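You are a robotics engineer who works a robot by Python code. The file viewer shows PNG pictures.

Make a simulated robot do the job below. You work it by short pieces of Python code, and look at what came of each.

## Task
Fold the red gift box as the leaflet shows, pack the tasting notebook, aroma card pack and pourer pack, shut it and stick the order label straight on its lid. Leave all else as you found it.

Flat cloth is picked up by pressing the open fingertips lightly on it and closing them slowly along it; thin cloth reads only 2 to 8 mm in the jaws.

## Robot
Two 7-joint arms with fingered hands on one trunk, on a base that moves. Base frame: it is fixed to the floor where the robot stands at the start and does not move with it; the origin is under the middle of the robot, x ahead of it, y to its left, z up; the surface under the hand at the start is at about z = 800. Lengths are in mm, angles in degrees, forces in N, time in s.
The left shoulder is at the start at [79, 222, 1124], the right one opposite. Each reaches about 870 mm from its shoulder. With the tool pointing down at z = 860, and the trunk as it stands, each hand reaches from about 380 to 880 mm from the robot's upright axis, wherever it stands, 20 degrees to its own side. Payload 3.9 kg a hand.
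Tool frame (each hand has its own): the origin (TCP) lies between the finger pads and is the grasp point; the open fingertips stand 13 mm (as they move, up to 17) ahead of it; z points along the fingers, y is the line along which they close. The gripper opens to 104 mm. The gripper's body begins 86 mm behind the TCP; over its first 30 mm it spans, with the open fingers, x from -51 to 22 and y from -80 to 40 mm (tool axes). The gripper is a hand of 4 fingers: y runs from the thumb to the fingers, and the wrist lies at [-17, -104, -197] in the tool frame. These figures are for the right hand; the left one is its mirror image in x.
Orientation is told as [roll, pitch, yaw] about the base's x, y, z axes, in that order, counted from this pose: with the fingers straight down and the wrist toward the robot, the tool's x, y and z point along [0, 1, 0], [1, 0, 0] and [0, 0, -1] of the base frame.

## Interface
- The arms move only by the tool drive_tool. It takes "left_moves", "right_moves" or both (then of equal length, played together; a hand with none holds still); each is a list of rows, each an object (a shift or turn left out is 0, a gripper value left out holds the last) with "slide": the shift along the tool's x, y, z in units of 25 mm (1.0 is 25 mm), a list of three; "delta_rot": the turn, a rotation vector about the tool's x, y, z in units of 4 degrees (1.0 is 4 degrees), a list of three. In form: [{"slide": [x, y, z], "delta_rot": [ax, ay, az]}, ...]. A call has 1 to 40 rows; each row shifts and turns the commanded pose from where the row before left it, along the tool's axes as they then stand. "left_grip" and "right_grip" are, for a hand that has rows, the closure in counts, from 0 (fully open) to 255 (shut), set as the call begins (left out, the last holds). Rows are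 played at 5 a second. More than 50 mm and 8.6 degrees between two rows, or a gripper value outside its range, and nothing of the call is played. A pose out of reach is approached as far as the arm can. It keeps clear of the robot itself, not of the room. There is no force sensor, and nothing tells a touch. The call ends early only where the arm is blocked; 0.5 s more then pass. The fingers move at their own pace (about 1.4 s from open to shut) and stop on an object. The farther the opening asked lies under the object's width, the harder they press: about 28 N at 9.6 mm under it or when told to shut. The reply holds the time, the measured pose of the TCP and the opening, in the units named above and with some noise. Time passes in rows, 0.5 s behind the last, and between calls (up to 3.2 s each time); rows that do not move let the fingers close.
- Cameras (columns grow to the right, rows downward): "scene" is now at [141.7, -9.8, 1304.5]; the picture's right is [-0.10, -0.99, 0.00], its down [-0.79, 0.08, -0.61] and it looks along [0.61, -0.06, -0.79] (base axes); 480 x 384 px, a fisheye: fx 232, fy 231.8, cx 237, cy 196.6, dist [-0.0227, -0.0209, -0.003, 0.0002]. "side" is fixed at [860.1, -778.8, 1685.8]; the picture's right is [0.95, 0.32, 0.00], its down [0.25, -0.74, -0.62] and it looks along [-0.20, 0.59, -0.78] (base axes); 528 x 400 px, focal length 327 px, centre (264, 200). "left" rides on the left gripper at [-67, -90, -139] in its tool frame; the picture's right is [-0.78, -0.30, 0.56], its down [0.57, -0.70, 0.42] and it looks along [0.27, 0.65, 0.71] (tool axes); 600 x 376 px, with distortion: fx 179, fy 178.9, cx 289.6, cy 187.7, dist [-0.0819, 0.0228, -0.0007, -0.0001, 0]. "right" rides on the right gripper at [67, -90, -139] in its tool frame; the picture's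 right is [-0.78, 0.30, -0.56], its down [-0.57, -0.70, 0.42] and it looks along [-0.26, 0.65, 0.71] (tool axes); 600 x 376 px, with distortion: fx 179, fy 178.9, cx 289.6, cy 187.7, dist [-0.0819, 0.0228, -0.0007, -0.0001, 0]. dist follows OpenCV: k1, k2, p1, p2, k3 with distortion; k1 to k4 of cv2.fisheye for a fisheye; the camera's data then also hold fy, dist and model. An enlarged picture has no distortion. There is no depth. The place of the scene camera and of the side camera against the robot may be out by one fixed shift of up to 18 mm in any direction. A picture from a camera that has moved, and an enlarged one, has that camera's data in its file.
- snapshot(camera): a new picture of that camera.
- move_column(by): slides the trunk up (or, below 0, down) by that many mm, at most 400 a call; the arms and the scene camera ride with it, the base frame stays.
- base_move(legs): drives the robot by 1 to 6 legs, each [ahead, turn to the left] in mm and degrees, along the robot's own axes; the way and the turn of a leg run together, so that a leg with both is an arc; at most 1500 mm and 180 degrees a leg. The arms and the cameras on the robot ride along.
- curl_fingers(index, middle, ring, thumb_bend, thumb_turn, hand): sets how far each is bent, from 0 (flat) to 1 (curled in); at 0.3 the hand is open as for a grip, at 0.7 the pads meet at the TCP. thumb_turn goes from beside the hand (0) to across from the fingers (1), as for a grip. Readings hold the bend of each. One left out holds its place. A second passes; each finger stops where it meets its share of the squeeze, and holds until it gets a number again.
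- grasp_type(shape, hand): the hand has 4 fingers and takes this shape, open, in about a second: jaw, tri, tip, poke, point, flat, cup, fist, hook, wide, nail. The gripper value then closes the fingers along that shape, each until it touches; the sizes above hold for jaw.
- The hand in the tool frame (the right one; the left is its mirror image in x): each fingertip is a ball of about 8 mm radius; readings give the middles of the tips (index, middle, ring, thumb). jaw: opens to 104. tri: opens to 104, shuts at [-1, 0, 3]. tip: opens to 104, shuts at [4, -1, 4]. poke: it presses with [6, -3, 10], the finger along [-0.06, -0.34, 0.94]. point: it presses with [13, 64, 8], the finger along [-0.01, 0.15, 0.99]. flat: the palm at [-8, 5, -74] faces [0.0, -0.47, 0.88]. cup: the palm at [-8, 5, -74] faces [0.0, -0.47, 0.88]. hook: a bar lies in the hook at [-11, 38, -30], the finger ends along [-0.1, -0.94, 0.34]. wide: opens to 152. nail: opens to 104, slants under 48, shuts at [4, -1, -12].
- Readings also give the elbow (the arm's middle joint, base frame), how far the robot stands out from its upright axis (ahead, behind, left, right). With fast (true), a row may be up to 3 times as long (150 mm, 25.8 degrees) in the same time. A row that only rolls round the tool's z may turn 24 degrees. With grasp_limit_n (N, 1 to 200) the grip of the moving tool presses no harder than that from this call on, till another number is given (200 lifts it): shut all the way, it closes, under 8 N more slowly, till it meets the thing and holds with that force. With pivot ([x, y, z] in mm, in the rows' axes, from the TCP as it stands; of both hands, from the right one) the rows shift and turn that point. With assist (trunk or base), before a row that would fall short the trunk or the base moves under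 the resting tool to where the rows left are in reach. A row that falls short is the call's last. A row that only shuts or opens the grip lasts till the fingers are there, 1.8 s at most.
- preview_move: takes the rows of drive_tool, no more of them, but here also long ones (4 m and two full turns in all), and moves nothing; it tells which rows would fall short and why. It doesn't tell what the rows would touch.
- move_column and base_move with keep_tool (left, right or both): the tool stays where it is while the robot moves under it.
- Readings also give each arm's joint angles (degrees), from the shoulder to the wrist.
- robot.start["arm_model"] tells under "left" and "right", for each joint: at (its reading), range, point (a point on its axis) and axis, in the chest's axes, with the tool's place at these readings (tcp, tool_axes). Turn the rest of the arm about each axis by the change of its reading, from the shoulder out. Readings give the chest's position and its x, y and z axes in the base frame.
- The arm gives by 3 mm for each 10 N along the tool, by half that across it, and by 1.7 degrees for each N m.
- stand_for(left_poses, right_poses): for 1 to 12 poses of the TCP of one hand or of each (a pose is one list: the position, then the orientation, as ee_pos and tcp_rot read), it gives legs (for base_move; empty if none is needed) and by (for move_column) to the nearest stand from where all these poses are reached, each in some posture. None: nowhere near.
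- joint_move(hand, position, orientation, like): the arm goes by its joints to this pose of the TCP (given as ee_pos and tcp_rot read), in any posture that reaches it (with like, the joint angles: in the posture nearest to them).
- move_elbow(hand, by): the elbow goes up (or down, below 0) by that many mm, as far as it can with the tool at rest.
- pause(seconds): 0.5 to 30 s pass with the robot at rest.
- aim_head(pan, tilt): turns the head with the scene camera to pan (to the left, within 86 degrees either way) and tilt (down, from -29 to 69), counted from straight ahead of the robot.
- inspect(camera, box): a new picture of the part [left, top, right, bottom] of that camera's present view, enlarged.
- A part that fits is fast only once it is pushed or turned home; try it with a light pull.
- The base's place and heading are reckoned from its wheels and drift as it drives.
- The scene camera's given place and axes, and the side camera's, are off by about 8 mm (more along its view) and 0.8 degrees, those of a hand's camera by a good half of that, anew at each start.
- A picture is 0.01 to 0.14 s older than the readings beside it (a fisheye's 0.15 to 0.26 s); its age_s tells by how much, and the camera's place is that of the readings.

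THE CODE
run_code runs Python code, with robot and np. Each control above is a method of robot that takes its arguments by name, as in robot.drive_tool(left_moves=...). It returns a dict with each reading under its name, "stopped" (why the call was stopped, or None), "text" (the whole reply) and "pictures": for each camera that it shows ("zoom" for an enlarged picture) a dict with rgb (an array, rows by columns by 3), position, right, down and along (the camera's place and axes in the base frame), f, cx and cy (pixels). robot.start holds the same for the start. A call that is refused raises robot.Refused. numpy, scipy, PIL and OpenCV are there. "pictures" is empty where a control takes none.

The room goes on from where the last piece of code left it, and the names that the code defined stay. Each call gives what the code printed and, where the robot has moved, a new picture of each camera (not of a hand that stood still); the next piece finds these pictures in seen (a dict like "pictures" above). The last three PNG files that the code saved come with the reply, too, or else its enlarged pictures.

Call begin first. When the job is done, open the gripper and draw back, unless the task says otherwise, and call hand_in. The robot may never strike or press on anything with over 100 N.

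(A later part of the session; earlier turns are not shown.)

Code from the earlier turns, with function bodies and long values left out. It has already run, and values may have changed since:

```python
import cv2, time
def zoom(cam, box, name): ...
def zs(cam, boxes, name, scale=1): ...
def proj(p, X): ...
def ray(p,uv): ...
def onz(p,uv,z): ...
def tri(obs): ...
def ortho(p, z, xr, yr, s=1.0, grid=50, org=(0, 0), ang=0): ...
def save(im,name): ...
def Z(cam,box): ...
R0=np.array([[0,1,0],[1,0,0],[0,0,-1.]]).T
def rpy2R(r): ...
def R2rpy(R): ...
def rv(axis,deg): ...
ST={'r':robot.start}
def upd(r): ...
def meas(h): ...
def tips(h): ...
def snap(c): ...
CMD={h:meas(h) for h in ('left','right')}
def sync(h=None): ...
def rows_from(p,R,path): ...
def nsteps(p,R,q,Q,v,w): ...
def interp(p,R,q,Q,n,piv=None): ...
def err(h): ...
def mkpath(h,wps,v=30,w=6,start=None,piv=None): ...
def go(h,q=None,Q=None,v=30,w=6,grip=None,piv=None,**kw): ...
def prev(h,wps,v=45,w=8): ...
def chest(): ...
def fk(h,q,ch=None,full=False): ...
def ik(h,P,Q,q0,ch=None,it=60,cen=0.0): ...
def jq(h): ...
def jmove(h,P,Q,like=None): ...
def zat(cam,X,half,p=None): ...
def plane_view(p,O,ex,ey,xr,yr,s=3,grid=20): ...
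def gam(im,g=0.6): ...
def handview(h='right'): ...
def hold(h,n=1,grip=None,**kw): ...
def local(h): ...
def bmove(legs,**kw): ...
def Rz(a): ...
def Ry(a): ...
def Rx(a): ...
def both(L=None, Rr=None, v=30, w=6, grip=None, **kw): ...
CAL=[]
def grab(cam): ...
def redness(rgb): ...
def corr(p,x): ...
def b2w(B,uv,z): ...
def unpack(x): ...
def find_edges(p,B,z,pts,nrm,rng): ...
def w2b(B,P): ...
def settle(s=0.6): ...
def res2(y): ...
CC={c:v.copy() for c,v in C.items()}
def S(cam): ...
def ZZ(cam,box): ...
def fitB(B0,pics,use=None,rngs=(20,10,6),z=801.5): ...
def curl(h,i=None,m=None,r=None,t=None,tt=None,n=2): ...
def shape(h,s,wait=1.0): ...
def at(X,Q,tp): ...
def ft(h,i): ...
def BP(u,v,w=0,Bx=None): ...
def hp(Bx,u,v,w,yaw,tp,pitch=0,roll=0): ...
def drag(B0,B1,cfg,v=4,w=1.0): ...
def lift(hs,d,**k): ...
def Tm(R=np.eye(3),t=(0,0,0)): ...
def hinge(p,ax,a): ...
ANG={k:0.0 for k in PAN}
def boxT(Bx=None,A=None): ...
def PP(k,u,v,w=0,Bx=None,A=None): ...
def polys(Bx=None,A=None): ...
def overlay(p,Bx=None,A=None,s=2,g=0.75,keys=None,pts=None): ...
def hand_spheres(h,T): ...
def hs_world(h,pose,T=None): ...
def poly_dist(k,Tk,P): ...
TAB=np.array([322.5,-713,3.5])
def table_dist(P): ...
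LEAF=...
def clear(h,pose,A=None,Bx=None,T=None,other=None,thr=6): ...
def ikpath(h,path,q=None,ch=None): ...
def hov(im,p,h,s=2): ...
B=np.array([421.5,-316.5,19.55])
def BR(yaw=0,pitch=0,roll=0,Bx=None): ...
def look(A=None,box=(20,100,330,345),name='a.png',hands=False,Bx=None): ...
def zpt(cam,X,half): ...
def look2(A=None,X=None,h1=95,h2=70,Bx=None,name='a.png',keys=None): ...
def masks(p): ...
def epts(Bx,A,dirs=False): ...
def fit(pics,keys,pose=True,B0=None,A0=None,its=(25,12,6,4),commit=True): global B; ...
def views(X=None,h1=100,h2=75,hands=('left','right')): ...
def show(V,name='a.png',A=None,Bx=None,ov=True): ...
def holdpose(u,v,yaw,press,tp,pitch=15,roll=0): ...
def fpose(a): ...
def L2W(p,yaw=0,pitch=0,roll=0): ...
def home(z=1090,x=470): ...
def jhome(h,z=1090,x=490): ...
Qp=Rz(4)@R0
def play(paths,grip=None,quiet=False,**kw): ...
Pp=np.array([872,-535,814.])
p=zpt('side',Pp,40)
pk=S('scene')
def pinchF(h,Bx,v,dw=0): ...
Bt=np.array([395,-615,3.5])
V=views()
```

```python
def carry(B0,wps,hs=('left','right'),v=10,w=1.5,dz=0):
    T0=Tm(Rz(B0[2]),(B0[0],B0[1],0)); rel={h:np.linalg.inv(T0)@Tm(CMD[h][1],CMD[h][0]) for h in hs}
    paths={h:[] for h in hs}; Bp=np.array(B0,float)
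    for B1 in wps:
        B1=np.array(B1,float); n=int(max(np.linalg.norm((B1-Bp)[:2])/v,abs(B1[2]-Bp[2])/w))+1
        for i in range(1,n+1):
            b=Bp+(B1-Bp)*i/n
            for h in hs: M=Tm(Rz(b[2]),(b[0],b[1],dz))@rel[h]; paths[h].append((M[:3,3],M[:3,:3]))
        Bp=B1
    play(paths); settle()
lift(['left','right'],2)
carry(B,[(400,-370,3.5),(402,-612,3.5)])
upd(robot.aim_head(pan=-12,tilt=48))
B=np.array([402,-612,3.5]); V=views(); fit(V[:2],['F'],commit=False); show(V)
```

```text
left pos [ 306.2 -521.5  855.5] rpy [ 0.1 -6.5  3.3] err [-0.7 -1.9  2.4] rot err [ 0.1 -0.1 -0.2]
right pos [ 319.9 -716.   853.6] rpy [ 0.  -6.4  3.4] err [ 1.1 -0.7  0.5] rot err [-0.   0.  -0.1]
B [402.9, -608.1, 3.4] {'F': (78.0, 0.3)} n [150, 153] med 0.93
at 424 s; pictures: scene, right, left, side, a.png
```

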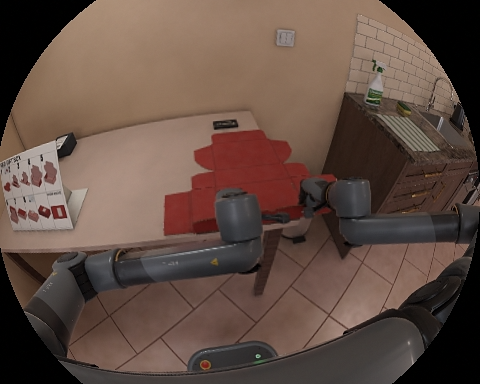

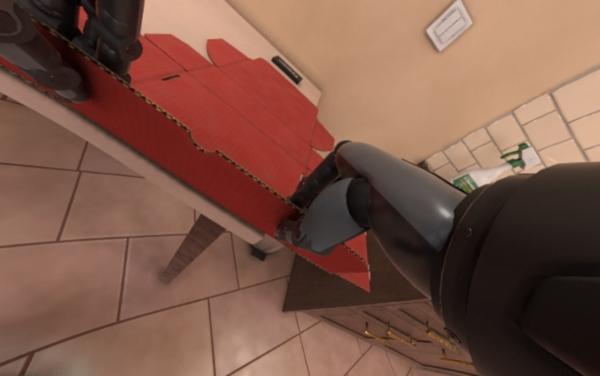

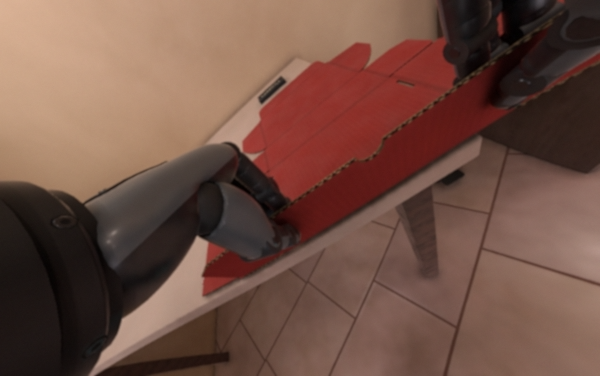

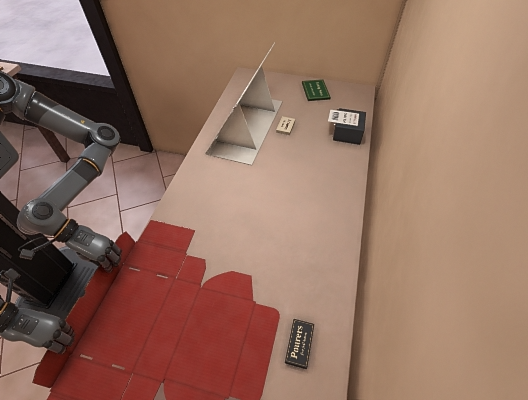

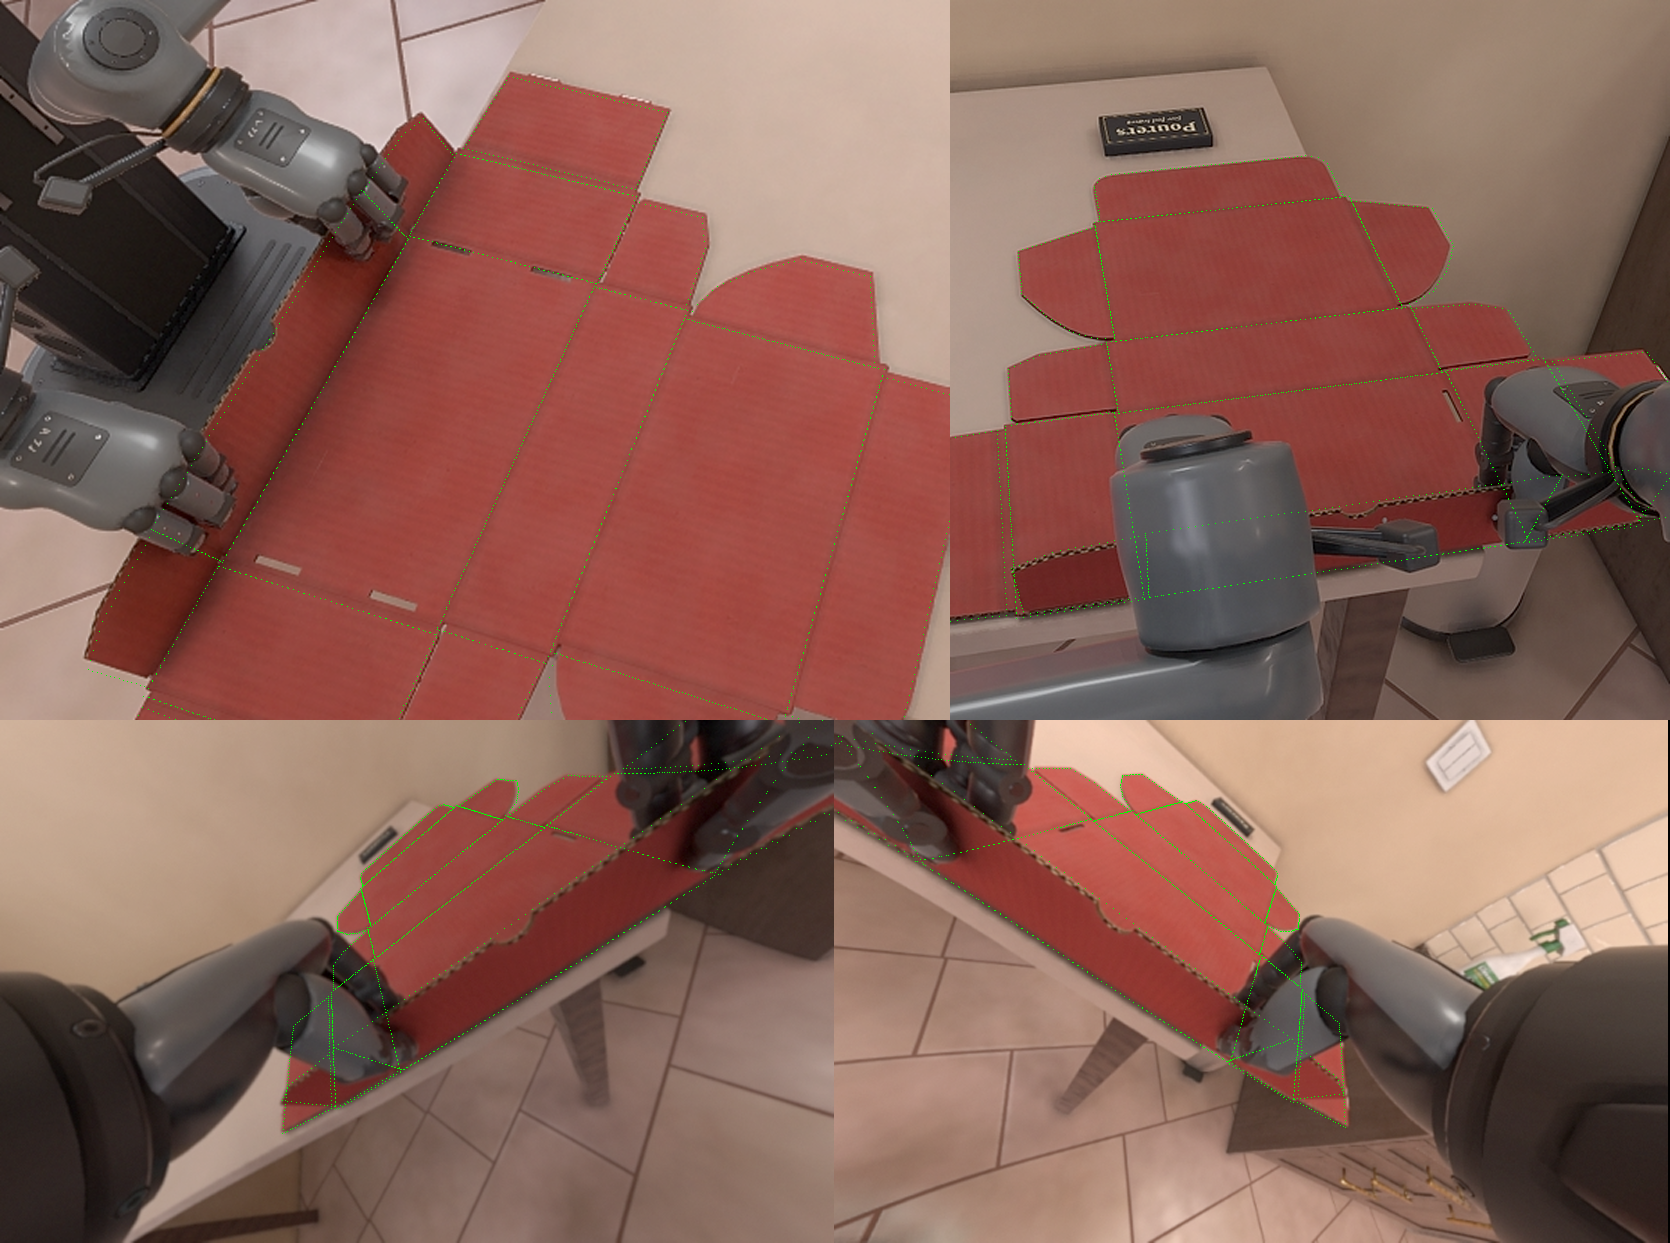

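```python
carry(B,[(412,-617,3.5)],v=4,dz=-3)
play({h:[CMD[h]]*5 for h in CMD},grip={'left':130,'right':130},quiet=True)
lift(['left','right'],70,v=12)
both(L2W([520,150,1090],-15),L2W([520,-230,1090],15),grip={'left':0,'right':0})
bmove([[0,-64],[230,0],[0,63]])
upd(robot.aim_head(pan=8,tilt=52))
B=np.array([413,-614,3.5]); V=views(); 
Bs,_=fit([V[0]],['F'],commit=False); fit([V[1]],['F'],commit=False); fit(V[2:],['F'],commit=False); show(V)
```

```text
left pos [ 315.8 -525.9  851.7] rpy [ 0.1 -6.5  3.3] err [-1.1 -1.3  1.6] rot err [ 0.1 -0.1 -0.2]
right pos [ 329.6 -720.1  850.3] rpy [-0.1 -6.4  3.4] err [0.8 0.2 0.2] rot err [-0.1 -0.  -0.1]
left pos [ 318.2 -278.6 1092.6] rpy [ -0.1   0.  -10.1] err [-0.5 -0.4  2.6] rot err [-0.1  0.   0. ]
right pos [ 350.1 -659.2 1090.7] rpy [ 0.2  0.2 19.8] err [-1.  -2.4  0.7] rot err [ 0.1  0.3 -0.1]
[-62.8, -675.2, 1.7] [599.0, 235.0, 509.0, 566.0]
B [412.9, -613.6, 3.4] {'F': (79.1, 0.2)} n [127] med 0.26
B [414.4, -618.6, 3.6] {'F': (63.4, 0.4)} n [161] med 0.68
B [415.5, -618.4, 3.4] {'F': (78.8, 0.1)} n [229, 228] med 1.10
at 445 s; pictures: scene, right, left, side, a.png
```

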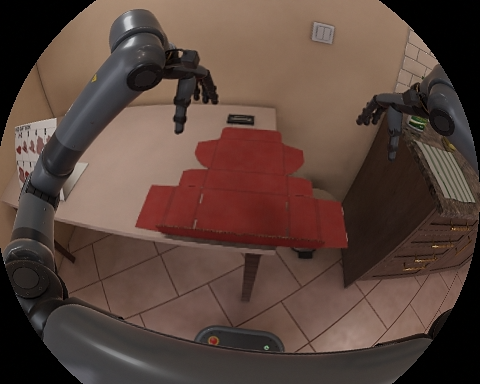

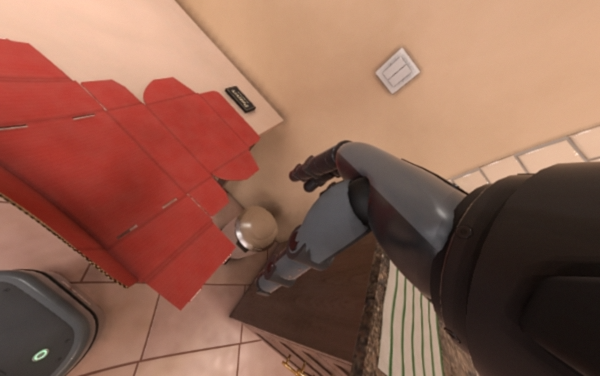

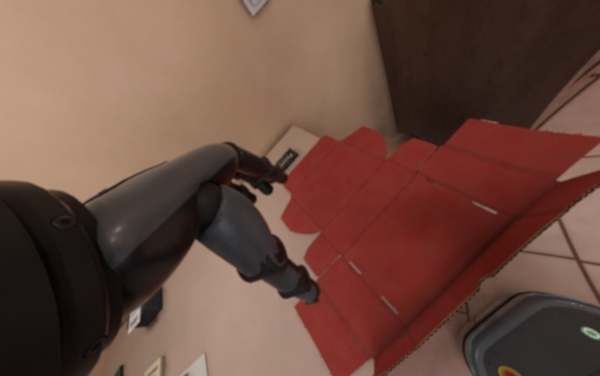

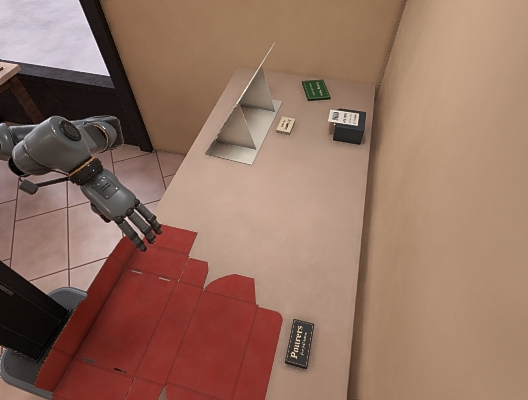

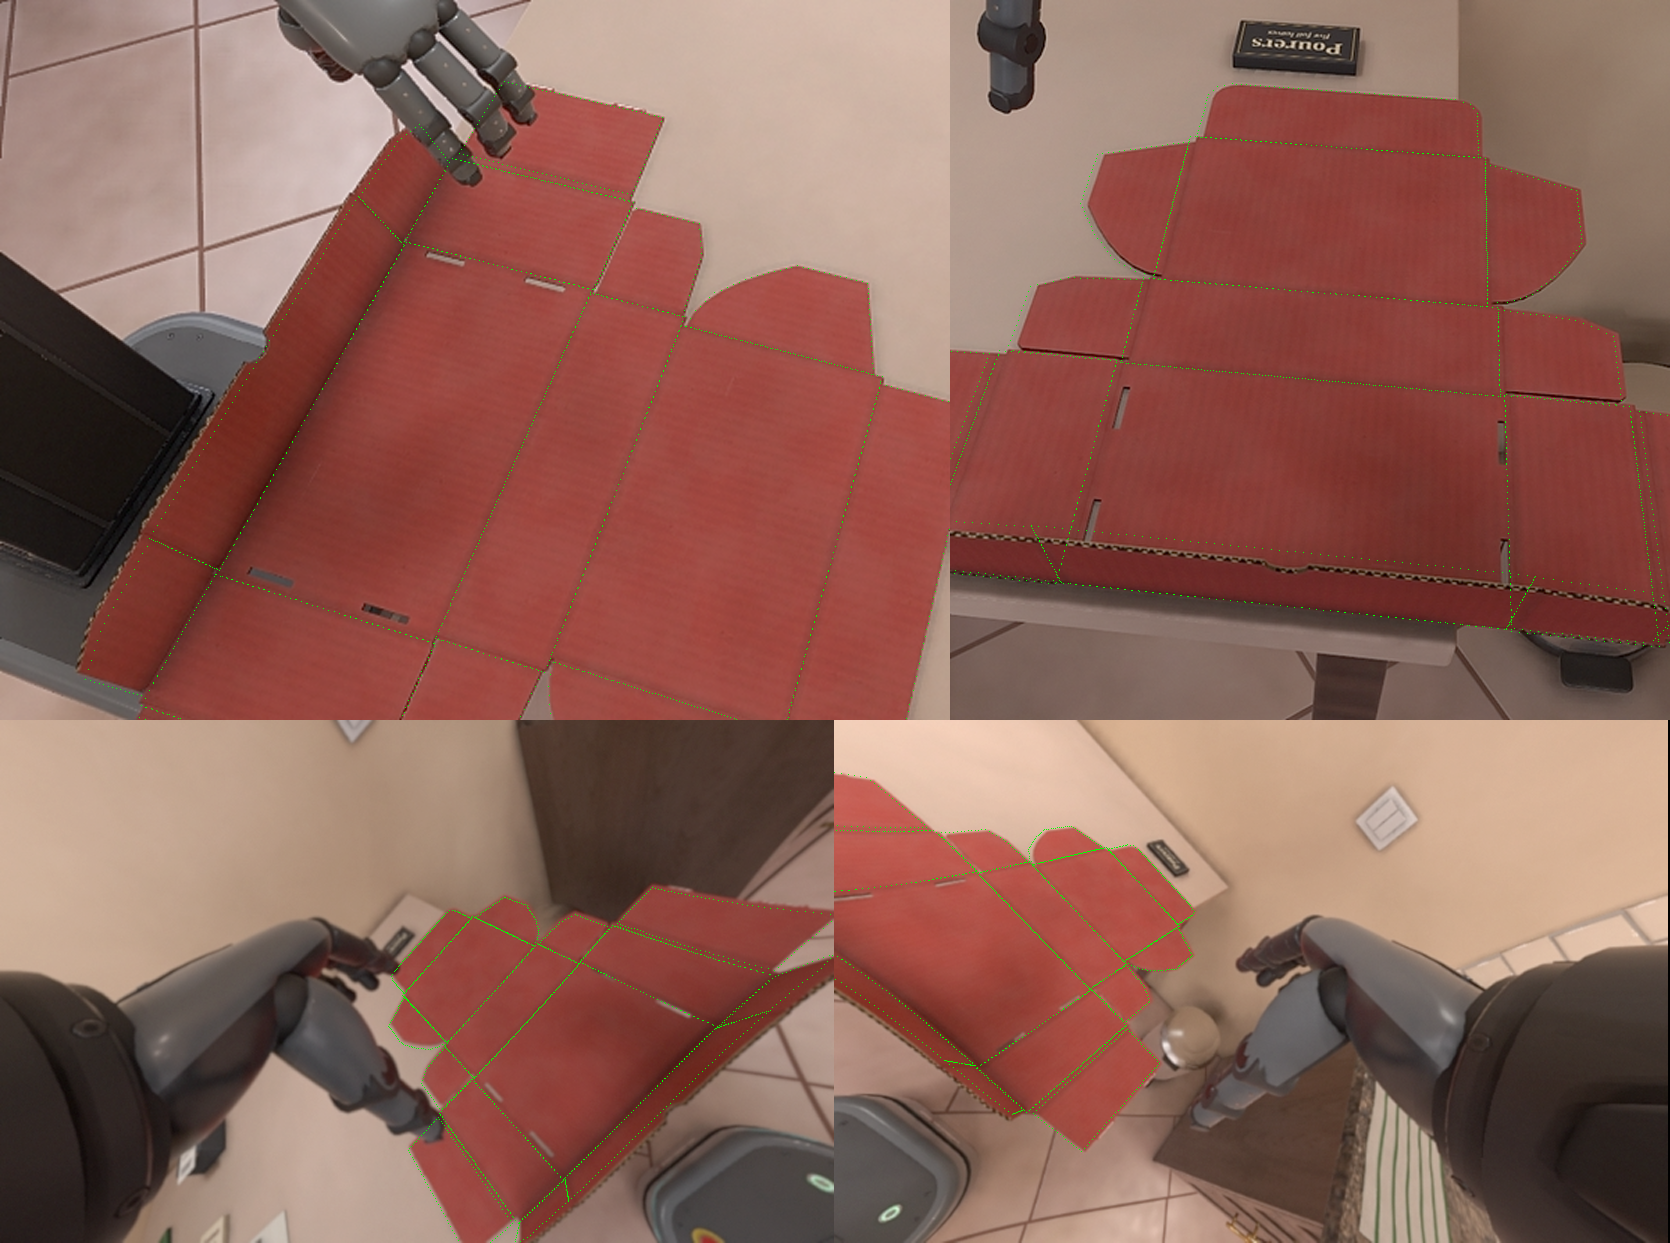

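```python
DS=[np.eye(4)]
def applyDS(p):
    M=DS[0]; q=dict(p); q['position']=M[:3,:3]@p['position']+M[:3,3]
    for k in ('right','down','along'): q[k]=M[:3,:3]@p[k]
    return q
def S(cam): 
    p=corr(snap(cam),CC[cam]); p['cam']=cam; return applyDS(p) if cam=='side' else p
def ZZ(cam,box):
    p=corr(Z(cam,[int(round(b)) for b in box]),CC[cam]); p['cam']=cam; return applyDS(p) if cam=='side' else p
def reg(Bside,Brob):
    global TAB,LEAF
    M=Tm(Rz(Brob[2]),(Brob[0],Brob[1],0))@np.linalg.inv(Tm(Rz(Bside[2]),(Bside[0],Bside[1],0)))
    DS[0]=M@DS[0]; TAB=np.r_[(M@[TAB[0],TAB[1],0,1])[:2],TAB[2]+Brob[2]-Bside[2]]; LEAF=LEAF@M[:3,:3].T+M[:3,3]
reg(Bs,[415.1,-618.4,3.45]); B=np.array([415.1,-618.4,3.45]); ANG['F']=79
print(TAB, w2b(B,b2w(TAB,np.array([[0,0],[250,0.]]),0)))
shape('left','flat'); shape('right','point'); curl('right',i=0)
mL=ft('left',1); iR=ft('right',0)
def kpose(a,r=102,v=-112,yaw=90):
    Q=Rz(B[2])@Ry(-np.interp(a,[30,125],[0,65]))@Rz(yaw)@Ry(-35)@R0
    return at(PP('K',83+r,v,-10.5,A={'K':a}),Q,iR),Q
Hl=holdpose(35,-50,-25,12,mL,pitch=22); oth=hs_world('left',Hl)
for a in (-18,0,30,60,80): print(a,clear('right',kpose(a),{'K':max(a,0)},other=oth), clear('left',Hl,{'K':max(a,0)}))
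Hl2=holdpose(-22,-50,-25,12,mL,pitch=28); oth=hs_world('left',Hl2)
for a in (80,100,115,128): print(a,clear('right',kpose(a),{'K':max(a,0)},other=oth), clear('left',Hl2,{'K':max(a,0)}))
st=kpose(-18); pre=(st[0]+Rz(B[2])@[0,-110,0],st[1])
print(pre[0]); prev('right',[(pre[0]+[0,0,250],pre[1]),pre,st]+[kpose(a) for a in range(-10,126,10)]); prev('left',[Hl,Hl2])
```

```text
[ 324.8 -717.9    3.6] [[-96.1 -93.9]
 [153.9 -93.3]]
left flat [0.0, 0.0, 0.01, 0.71, 0.0] [[-15.6, 95.0, -23.0], [11.8, 105.6, -18.9], [39.0, 96.4, -24.1], [-41.1, 56.7, -46.6]]
right point [0.3, 1.0, 1.0, 1.0, 0.88] [[13.1, 63.1, 0.0], [-11.1, -7.6, -56.1], [-29.5, -10.1, -60.6], [18.1, 30.6, -25.7]]
right [0.12, 1.0, 1.0, 1.0, 0.88] [[15.2, 82.6, -10.7], [-11.1, -7.6, -56.1], [-29.5, -10.1, -60.6], [18.1, 30.6, -25.7]]
-18 ['WR:palm 5'] ['base:middle3 -6', 'table:middle3 -8']
0 ['lid:index3 -6', 'WR:ring1 -9'] ['base:middle3 -6', 'table:middle3 -8']
30 ['lid:index3 -5', 'WR:index2 -9'] ['base:middle3 -6', 'table:middle3 -8']
60 ['lid:index3 -4', 'WR:index2 -9'] ['base:middle3 -6', 'table:middle3 -8']
80 ['lid:index3 -4', 'WR:index2 -9'] ['base:middle3 -6', 'table:middle3 -8']
80 ['lid:index3 -4', 'WR:index2 -9'] ['base:middle3 -6', 'F:thumb2 -12', 'table:middle3 -8']
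100 ['lid:index3 -3', 'WR:index2 -10'] ['base:middle3 -6', 'F:thumb2 -12', 'table:middle3 -8']
115 ['lid:index3 -3', 'WR:index1 -11'] ['base:middle3 -6', 'F:thumb2 -12', 'table:middle3 -8']
128 ['lid:index3 -2', 'WR:index1 -10'] ['base:middle3 -6', 'F:thumb2 -12', 'lid:wrist -5', 'T:wrist -47', 'table:middle3 -8']
[ 623.8 -889.9  703.9]
right hand would fall short: row 11, 12, 13, 14, 15, 16, 17 (row 11: the arm is stretched; short by 10.0 mm and 4.0 degrees; another posture of the arm reaches the last pose; with assist the robot looks for a place from which the rows are in reach)
right fingertips at the last pose, as now bent (base frame): [[463.0, -729.0, 897.0], [495.0, -826.0, 912.0], [502.0, -831.0, 930.0], [481.0, -780.0, 885.0]]
every row is in reach
left fingertips at the last pose, as now bent (base frame): [[379.0, -694.0, 807.0], [395.0, -670.0, 798.0], [400.0, -642.0, 807.0], [347.0, -707.0, 846.0]]
at 454 s; pictures: scene, right, left, side
```

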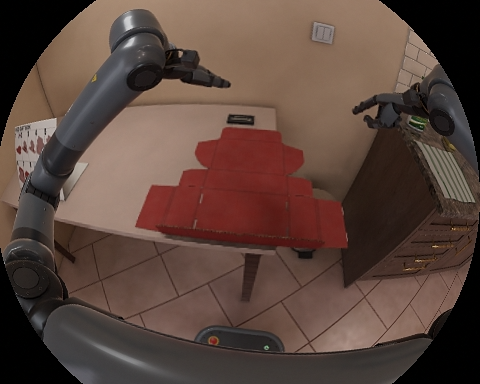

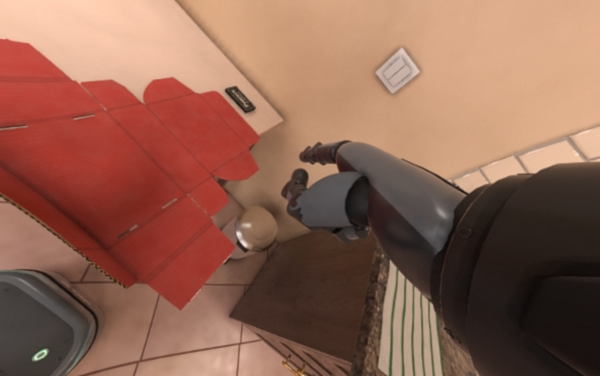

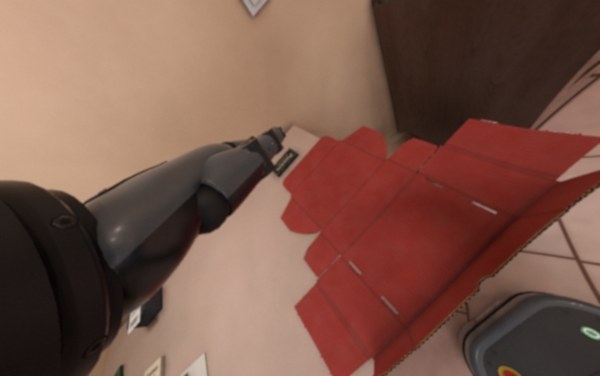

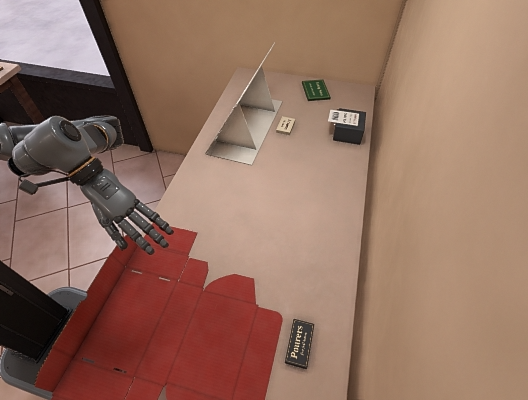

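```python
hold('right',1,grasp_limit_n=200); hold('left',1,grasp_limit_n=200)
curl('right',i=0.25,m=0.9,n=1); curl('right',i=0,n=2); curl('right',m=1,n=1)
iR=ft('right',0)
upd(robot.move_column(by=-110)); sync()
st=kpose(-20); pre=(st[0]+Rz(B[2])@[0,-110,0],st[1])
for a in (-20,0,30,60,80): print(a,clear('right',kpose(a),{'K':max(a,0)}))
print(clear('right',pre),clear('right',(pre[0]+[0,0,30],pre[1])),clear('right',(pre[0]+[0,0,60],pre[1])))
prev('right',[(pre[0]+[0,0,200],pre[1]),pre,st]+[kpose(a) for a in range(-10,126,10)]); prev('left',[Hl])
```

```text
right [0.2, 0.9, 1.0, 1.0, 0.88] [[13.6, 72.8, -4.4], [-11.0, -13.7, -39.6], [-29.5, -10.1, -60.6], [18.1, 30.6, -25.7]]
right [0.0, 0.9, 1.0, 1.0, 0.88] [[16.6, 94.1, -21.6], [-11.8, -13.3, -38.0], [-29.5, -10.1, -60.6], [18.1, 30.6, -25.7]]
right [0.0, 1.0, 1.0, 1.0, 0.88] [[17.6, 95.5, -23.8], [-11.6, -6.3, -55.1], [-29.5, -10.1, -60.6], [18.1, 30.6, -25.7]]
-20 []
0 ['lid:index3 -4', 'WR:index2 -9']
30 ['lid:index3 -3', 'WR:index1 -10']
60 ['lid:index3 -2', 'WR:index1 -10']
80 ['lid:index3 -2', 'WR:index1 -8']
[] [] []
right hand would fall short: row 11, 12, 13, 14, 15, 16 (row 11: the arm is stretched; short by 7.0 mm and 3.0 degrees; another posture of the arm reaches the last pose; with assist the robot looks for a place from which the rows are in reach)
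right fingertips at the last pose, as now bent (base frame): [[463.0, -727.0, 895.0], [511.0, -826.0, 904.0], [518.0, -831.0, 922.0], [497.0, -779.0, 877.0]]
every row is in reach
left fingertips at the last pose, as now bent (base frame): [[435.0, -691.0, 805.0], [452.0, -667.0, 797.0], [456.0, -639.0, 805.0], [400.0, -703.0, 841.0]]
at 462 s; pictures: scene, right, left, side
```

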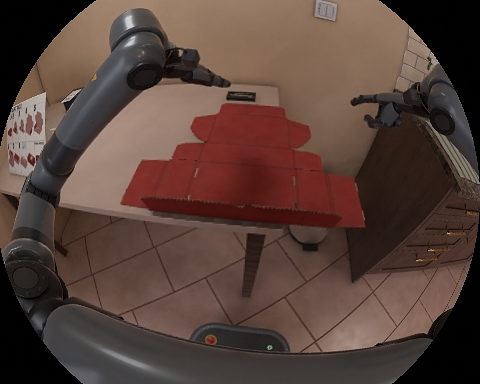

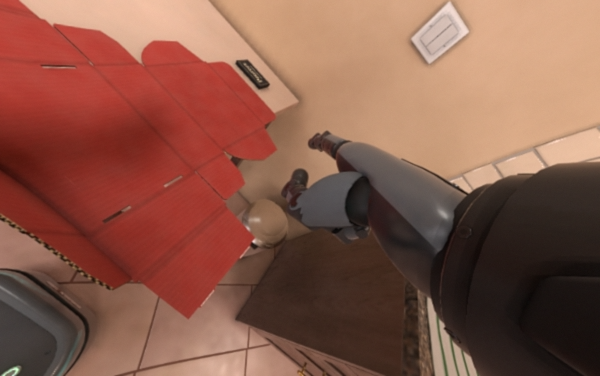

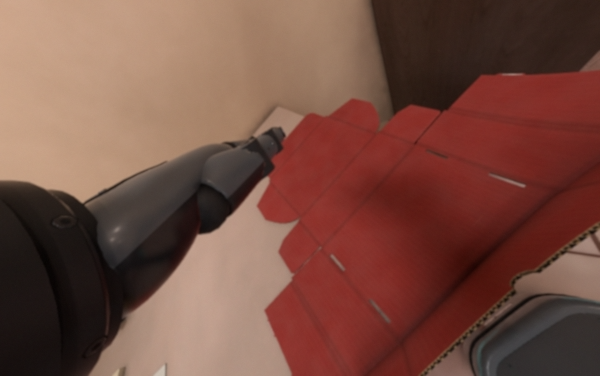

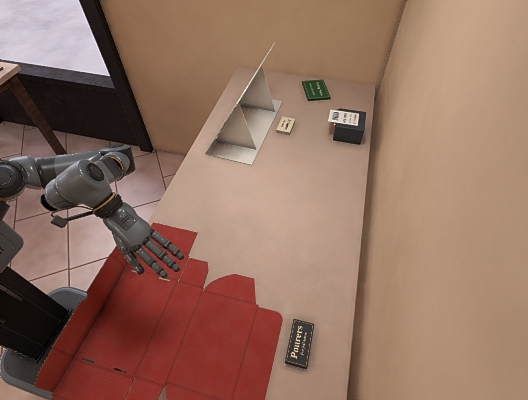

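```python
bmove([[42,0]])
V=views(); Bs,_=fit([V[0]],[],commit=False); fit(V[1:],[]); reg(Bs,B)
st=kpose(-19); pre=(st[0]+Rz(B[2])@[0,-75,0],st[1])
print([clear('right',(pre[0]+[0,0,d],pre[1]),thr=12) for d in (0,20,40,60,80,100)])
Hl=holdpose(35,-50,-25,12,mL,pitch=22)
wp=[(pre[0]+[0,0,200],pre[1]),pre,st]+[kpose(a) for a in range(-10,126,10)]
prev('right',wp); prev('left',[Hl])
qs=ikpath('right',mkpath('right',wp))
for q in qs[::6]: print(fk('right',q,full=True)[2][[3,4,5]].ravel())
```

```text
[-20.5, -677.1, 1.5] [635.0, 243.0, 509.0, 566.0]
B [415.1, -618.4, 3.4] {} n [116] med 0.30
B [415.7, -618.7, 3.5] {} n [148, 147, 170] med 0.75
[[], [], ['KER:index3 12'], [], [], []]
right hand would fall short: row 16 (row 16: the arm is stretched; short by 28.0 mm and 0.0 degrees; another posture of the arm reaches the last pose; with assist the robot looks for a place from which the rows are in reach)
right fingertips at the last pose, as now bent (base frame): [[465.0, -728.0, 894.0], [513.0, -827.0, 903.0], [520.0, -832.0, 921.0], [499.0, -780.0, 876.0]]
every row is in reach
left fingertips at the last pose, as now bent (base frame): [[435.0, -692.0, 806.0], [453.0, -668.0, 798.0], [457.0, -640.0, 806.0], [400.0, -704.0, 843.0]]
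right ik worst 104.2 min [  40.5  -20.   -30.9    5.   -53.4 -112.  -169. ] max [119.7  96.2 144.  131.1 128.9 -48.2  35.9]
[  148.9 -1167.8  1102.7   235.7 -1098.2  1122.8   417.9  -949.   1167.3]
[  181.3 -1162.6  1041.2   283.7 -1120.4  1064.2   501.3 -1022.5  1086.9]
[  280.4 -1081.    969.    392.  -1083.    987.    629.7 -1054.8   999.4]
[  319.6 -1005.1   941.8   426.7 -1030.4   915.8   653.7 -1054.6   842.4]
[ 354.3 -918.6  975.3  450.3 -938.   918.7  654.6 -979.4  800.4]
[ 363.3 -845.7 1046.9  471.1 -867.7 1020.5  637.5 -980.5  889.8]
[ 349.5 -799.6 1102.8  449.6 -841.9 1071.7  584.7 -983.7  933.4]
[ 328.1 -766.2 1139.8  422.5 -818.6 1106.5  539.6 -972.1  964.3]
at 464 s; pictures: scene, right, left, side, 466_zoom.png, 468_zoom.png
```

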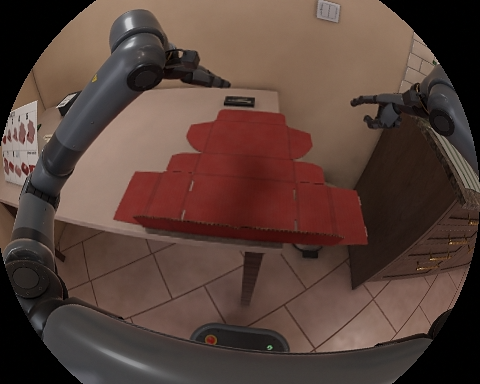

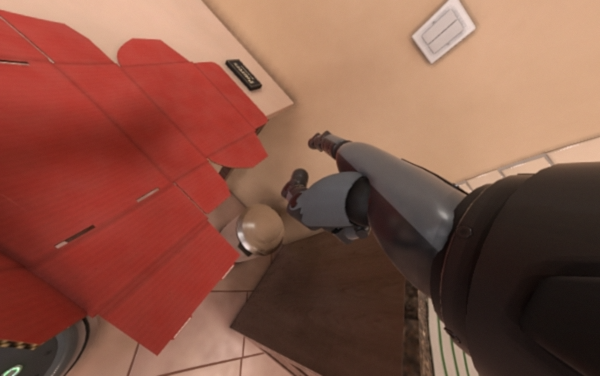

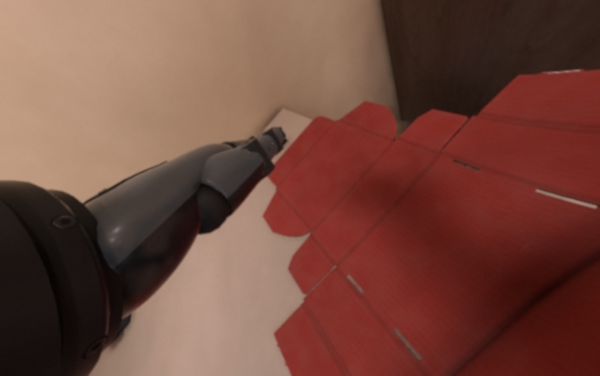

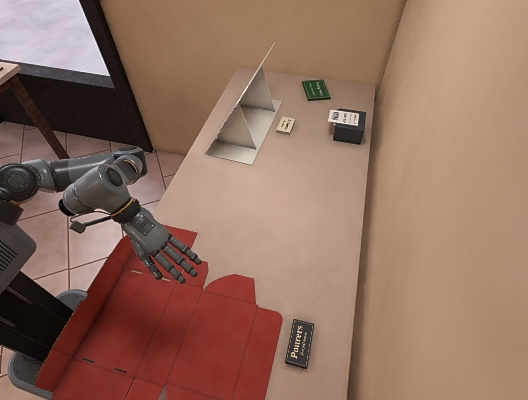

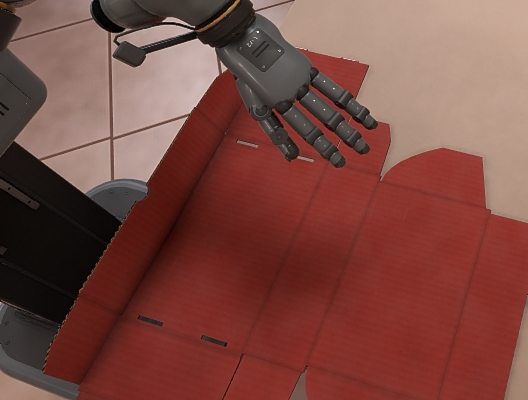

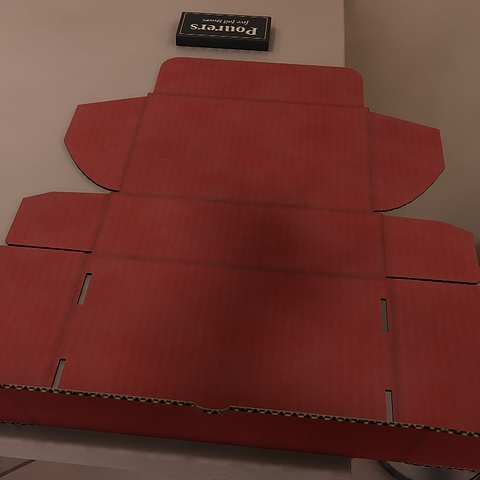

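```python
pl,pr=corr(CAL[8][1],CC['left']),corr(CAL[9][1],CC['right'])
Rb=np.array([-103,-401.5,5.6])
for a,b in (((429,276),(105,237)),((469,238),(150,270))):
    X,e=tri([(pl,a),(pr,b)]); print(w2b(Rb,X),X[2],e)
zb=X[2]
print(w2b(Rb,onz(pl,[(412,262),(428,232),(450,220),(420,285)],zb-40)), w2b(Rb,onz(pr,[(118,218),(140,226),(170,250),(172,275)],zb-40)))
ps=S('scene'); print('leg',onz(ps,[(242,305),(250,305)],0))
```

```text
[139.9 119.6] 248.75810054888942 [0.6260881143626793, 0.6260881143625753]
[ 148.1 -113.8] 264.90929712592754 [1.5265774520856228, 1.5265774520855502]
[[ 218.3  123.2]
 [ 260.6  -33.1]
 [ 231.7 -137.4]
 [ 128.7  179. ]] [[ 219.3  153.2]
 [ 250.4   63.2]
 [ 252.3 -112.9]
 [ 174.5 -202.9]]
leg [[ 350.  -649.9    0. ]
 [ 356.6 -690.9    0. ]]
at 464 s; pictures: none, as the robot has not moved
```

```python
bmove([[0,24]])
upd(robot.aim_head(pan=-15,tilt=45))
def rereg(keys=[]):
    V=views(); Bs,_=fit([V[0]],keys,commit=False); fit(V[1:],keys); reg(Bs,B); V[0]=zpt('side',BP(60,0,40),100); return V
V=rereg()
def kpose(a,r=102,v=-112,yaw=86):
    Q=Rz(B[2])@Ry(-np.interp(a,[30,125],[0,65]))@Rz(yaw)@Ry(-35)@R0
    return at(PP('K',83+r,v,-10.5,A={'K':a}),Q,iR),Q
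st=kpose(-19); pre=(st[0]+Rz(B[2])@[2,-75,0],st[1])
print([clear('right',(pre[0]+[0,0,d],pre[1]),thr=12) for d in (0,20,40,60,80,100)])
for a in (-19,0,20,40,60,80): print(a,clear('right',kpose(a),{'K':max(a,0)},thr=12))
Hl=holdpose(35,-50,-25,12,mL,pitch=22)
wp=[(pre[0]+[0,0,200],pre[1]),pre,st]+[kpose(a) for a in range(-10,126,10)]
prev('right',wp); prev('left',[Hl])
qs=ikpath('right',mkpath('right',wp))
for q in qs[::6]: print(q,fk('right',q,full=True)[2][[3,4,5]].ravel())
```

```text
[-18.0, -674.0, 24.8] [636.0, 236.0, 509.0, 566.0]
B [415.8, -618.5, 3.6] {} n [151] med 0.34
B [415.6, -615.4, 3.3] {} n [125, 168, 145] med 1.04
[[], [], [], [], [], []]
-19 []
0 ['lid:index3 -4', 'WR:index2 -9', 'table:index3 10']
20 ['lid:index3 -4', 'WR:index2 -9']
40 ['lid:index3 -3', 'WR:index1 -11']
60 ['lid:index3 -3', 'WR:index1 -11']
80 ['lid:index3 -3', 'WR:index1 -10']
every row is in reach
right fingertips at the last pose, as now bent (base frame): [[463.0, -725.0, 896.0], [507.0, -827.0, 899.0], [514.0, -833.0, 916.0], [495.0, -778.0, 875.0]]
every row is in reach
left fingertips at the last pose, as now bent (base frame): [[436.0, -688.0, 808.0], [453.0, -665.0, 799.0], [458.0, -636.0, 807.0], [401.0, -700.0, 844.0]]
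right ik worst 172.3 min [  38.6  105.2 -144.    94.6   92.1  -66.6 -149.6] max [139.4 144.  -28.2 133.  161.  -31.3  33.2]
[ 43.9 105.2 -28.2 133.   92.1 -54.3  33.2] [  298.6 -1074.3  1128.5   359.6  -979.7  1139.8   488.2  -778.5  1160.7]
[ 105.6  116.1 -111.2  106.1  161.   -48.   -69. ] [  258.5 -1093.   1133.3   367.  -1062.   1126.9   575.9  -975.4  1047.1]
[ 130.   125.1 -144.   100.1  161.   -58.7  -93.5] [  232.7 -1108.7  1090.2   343.4 -1099.3  1069.2   552.9 -1046.3   965.2]
[ 119.   118.2 -144.   111.2  161.   -40.2  -97.5] [  251.3 -1099.9  1113.3   350.9 -1070.3  1068.8   519.3  -987.9   919.3]
[ 127.   120.2 -144.   110.5  161.   -44.5  -91.3] [  248.1 -1101.9  1107.    352.2 -1069.3  1077.3   537.   -976.6   956. ]
[ 131.6  126.9 -144.   111.7  161.   -45.6 -108. ] [  228.  -1110.5  1083.3   335.  -1079.6  1063.7   530.6  -982.5   964.7]
[ 133.8  136.4 -144.   115.2  161.   -46.9 -127.9] [  197.7 -1116.9  1047.6   306.3 -1088.5  1033.9   507.8  -987.6   952.2]
[ 131.5  144.  -143.5  120.9  161.   -46.4 -149.6] [  166.8 -1117.8  1023.5   275.2 -1089.   1009.6   475.5  -982.3   932.3]
at 467 s; pictures: scene, right, left, side, 478_zoom.png, 480_zoom.png, 484_zoom.png
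```

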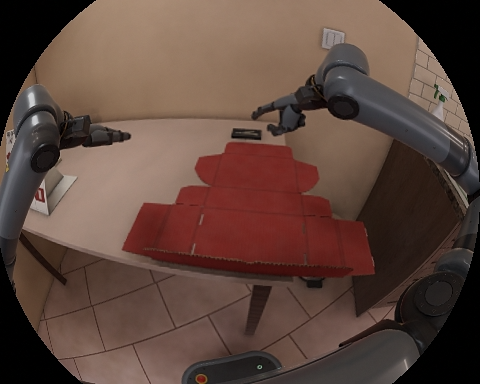

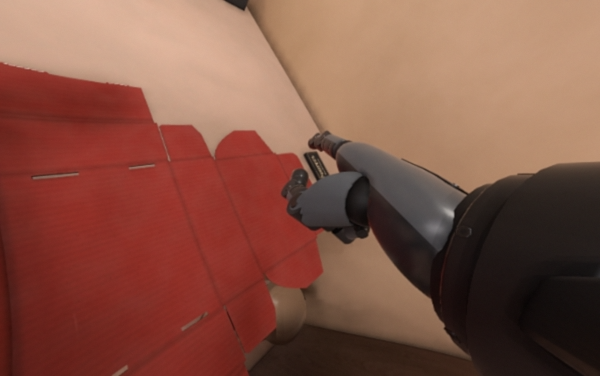

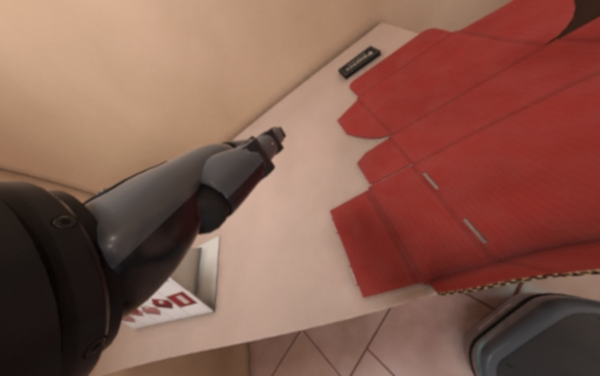

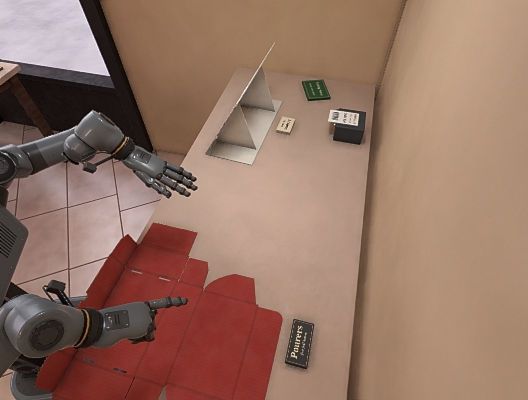

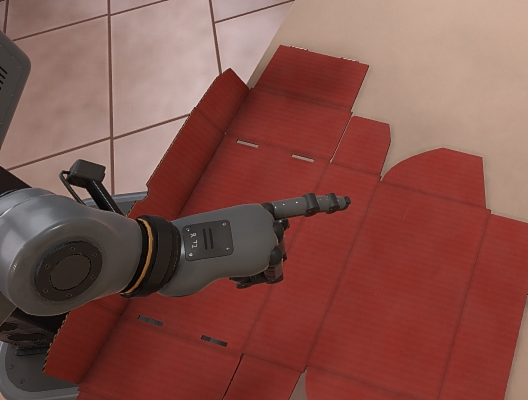

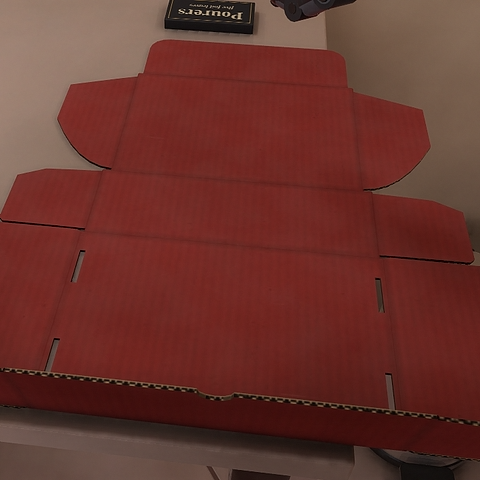

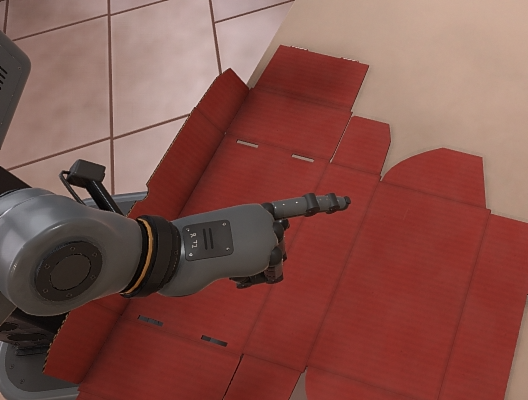

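```python
go('right',pre[0]+[0,0,200],pre[1]); print(jq('right'),ST['r']['right_elbow'])
go('left',Hl[0]+[0,0,90],Hl[1]); go('left',Hl[0]+[0,0,18],v=15,quiet=True); go('left',Hl[0],v=4); settle(); print(tips('left'))
go('right',pre[0]+[0,0,90],v=20); print(jq('right'),ST['r']['right_elbow'])
go('right',*pre,v=12); go('right',*st,v=12); settle(); print(jq('right'),ST['r']['right_elbow'],w2b(B,tips('right')[0]),tips('right')[0])
V=views(); show(V)
```

```text
right pos [ 619.7 -858.7  884. ] rpy [ -0.1 -35.4  89.6] err [-1.3 -2.2 -0.1] rot err [ 0.4 -0.1  0.2]
[  7.4  56.9  28.1  85.4 121.  -92.5 -62.4] [291.0, -1051.3, 897.4]
left pos [ 350.9 -633.7  912.1] rpy [ -0.2  22.2 -21.7] err [-0.6  1.8  2.1] rot err [-0.1  0.3  0. ]
left pos [ 351.1 -635.4  824.6] rpy [ -0.2  20.4 -21.8] err [-0.4  0.1  4.6] rot err [-0.8 -1.4 -0.1]
[[ 435.9 -687.8  814.1]
 [ 456.  -665.7  807.7]
 [ 457.5 -636.1  814.2]
 [ 400.5 -699.8  848.7]]
right pos [ 619.8 -857.1  773.4] rpy [  0.  -35.1  89.3] err [-1.2 -0.6 -0.7] rot err [ 0.1 -0.  -0. ]
[  6.1  50.2  22.7  78.4 115.6 -91.5 -74.9] [284.2, -1031.6, 865.6]
right pos [ 618.8 -857.6  683.1] rpy [  0.1 -35.1  89.3] err [-2.2 -1.1 -1. ] rot err [0.1 0.1 0. ]
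right pos [ 612.  -783.3  685.6] rpy [  0.1 -35.1  89.3] err [-2.7 -1.6  1.5] rot err [0.1 0.1 0. ]
[  7.1  41.6  13.2  77.9 109.4 -82.6 -81.1] [276.0, -998.0, 831.9] [ 173.4 -113.8] [ 595.3 -718.9  760.1]
at 483 s; pictures: scene, right, left, side, a.png
```

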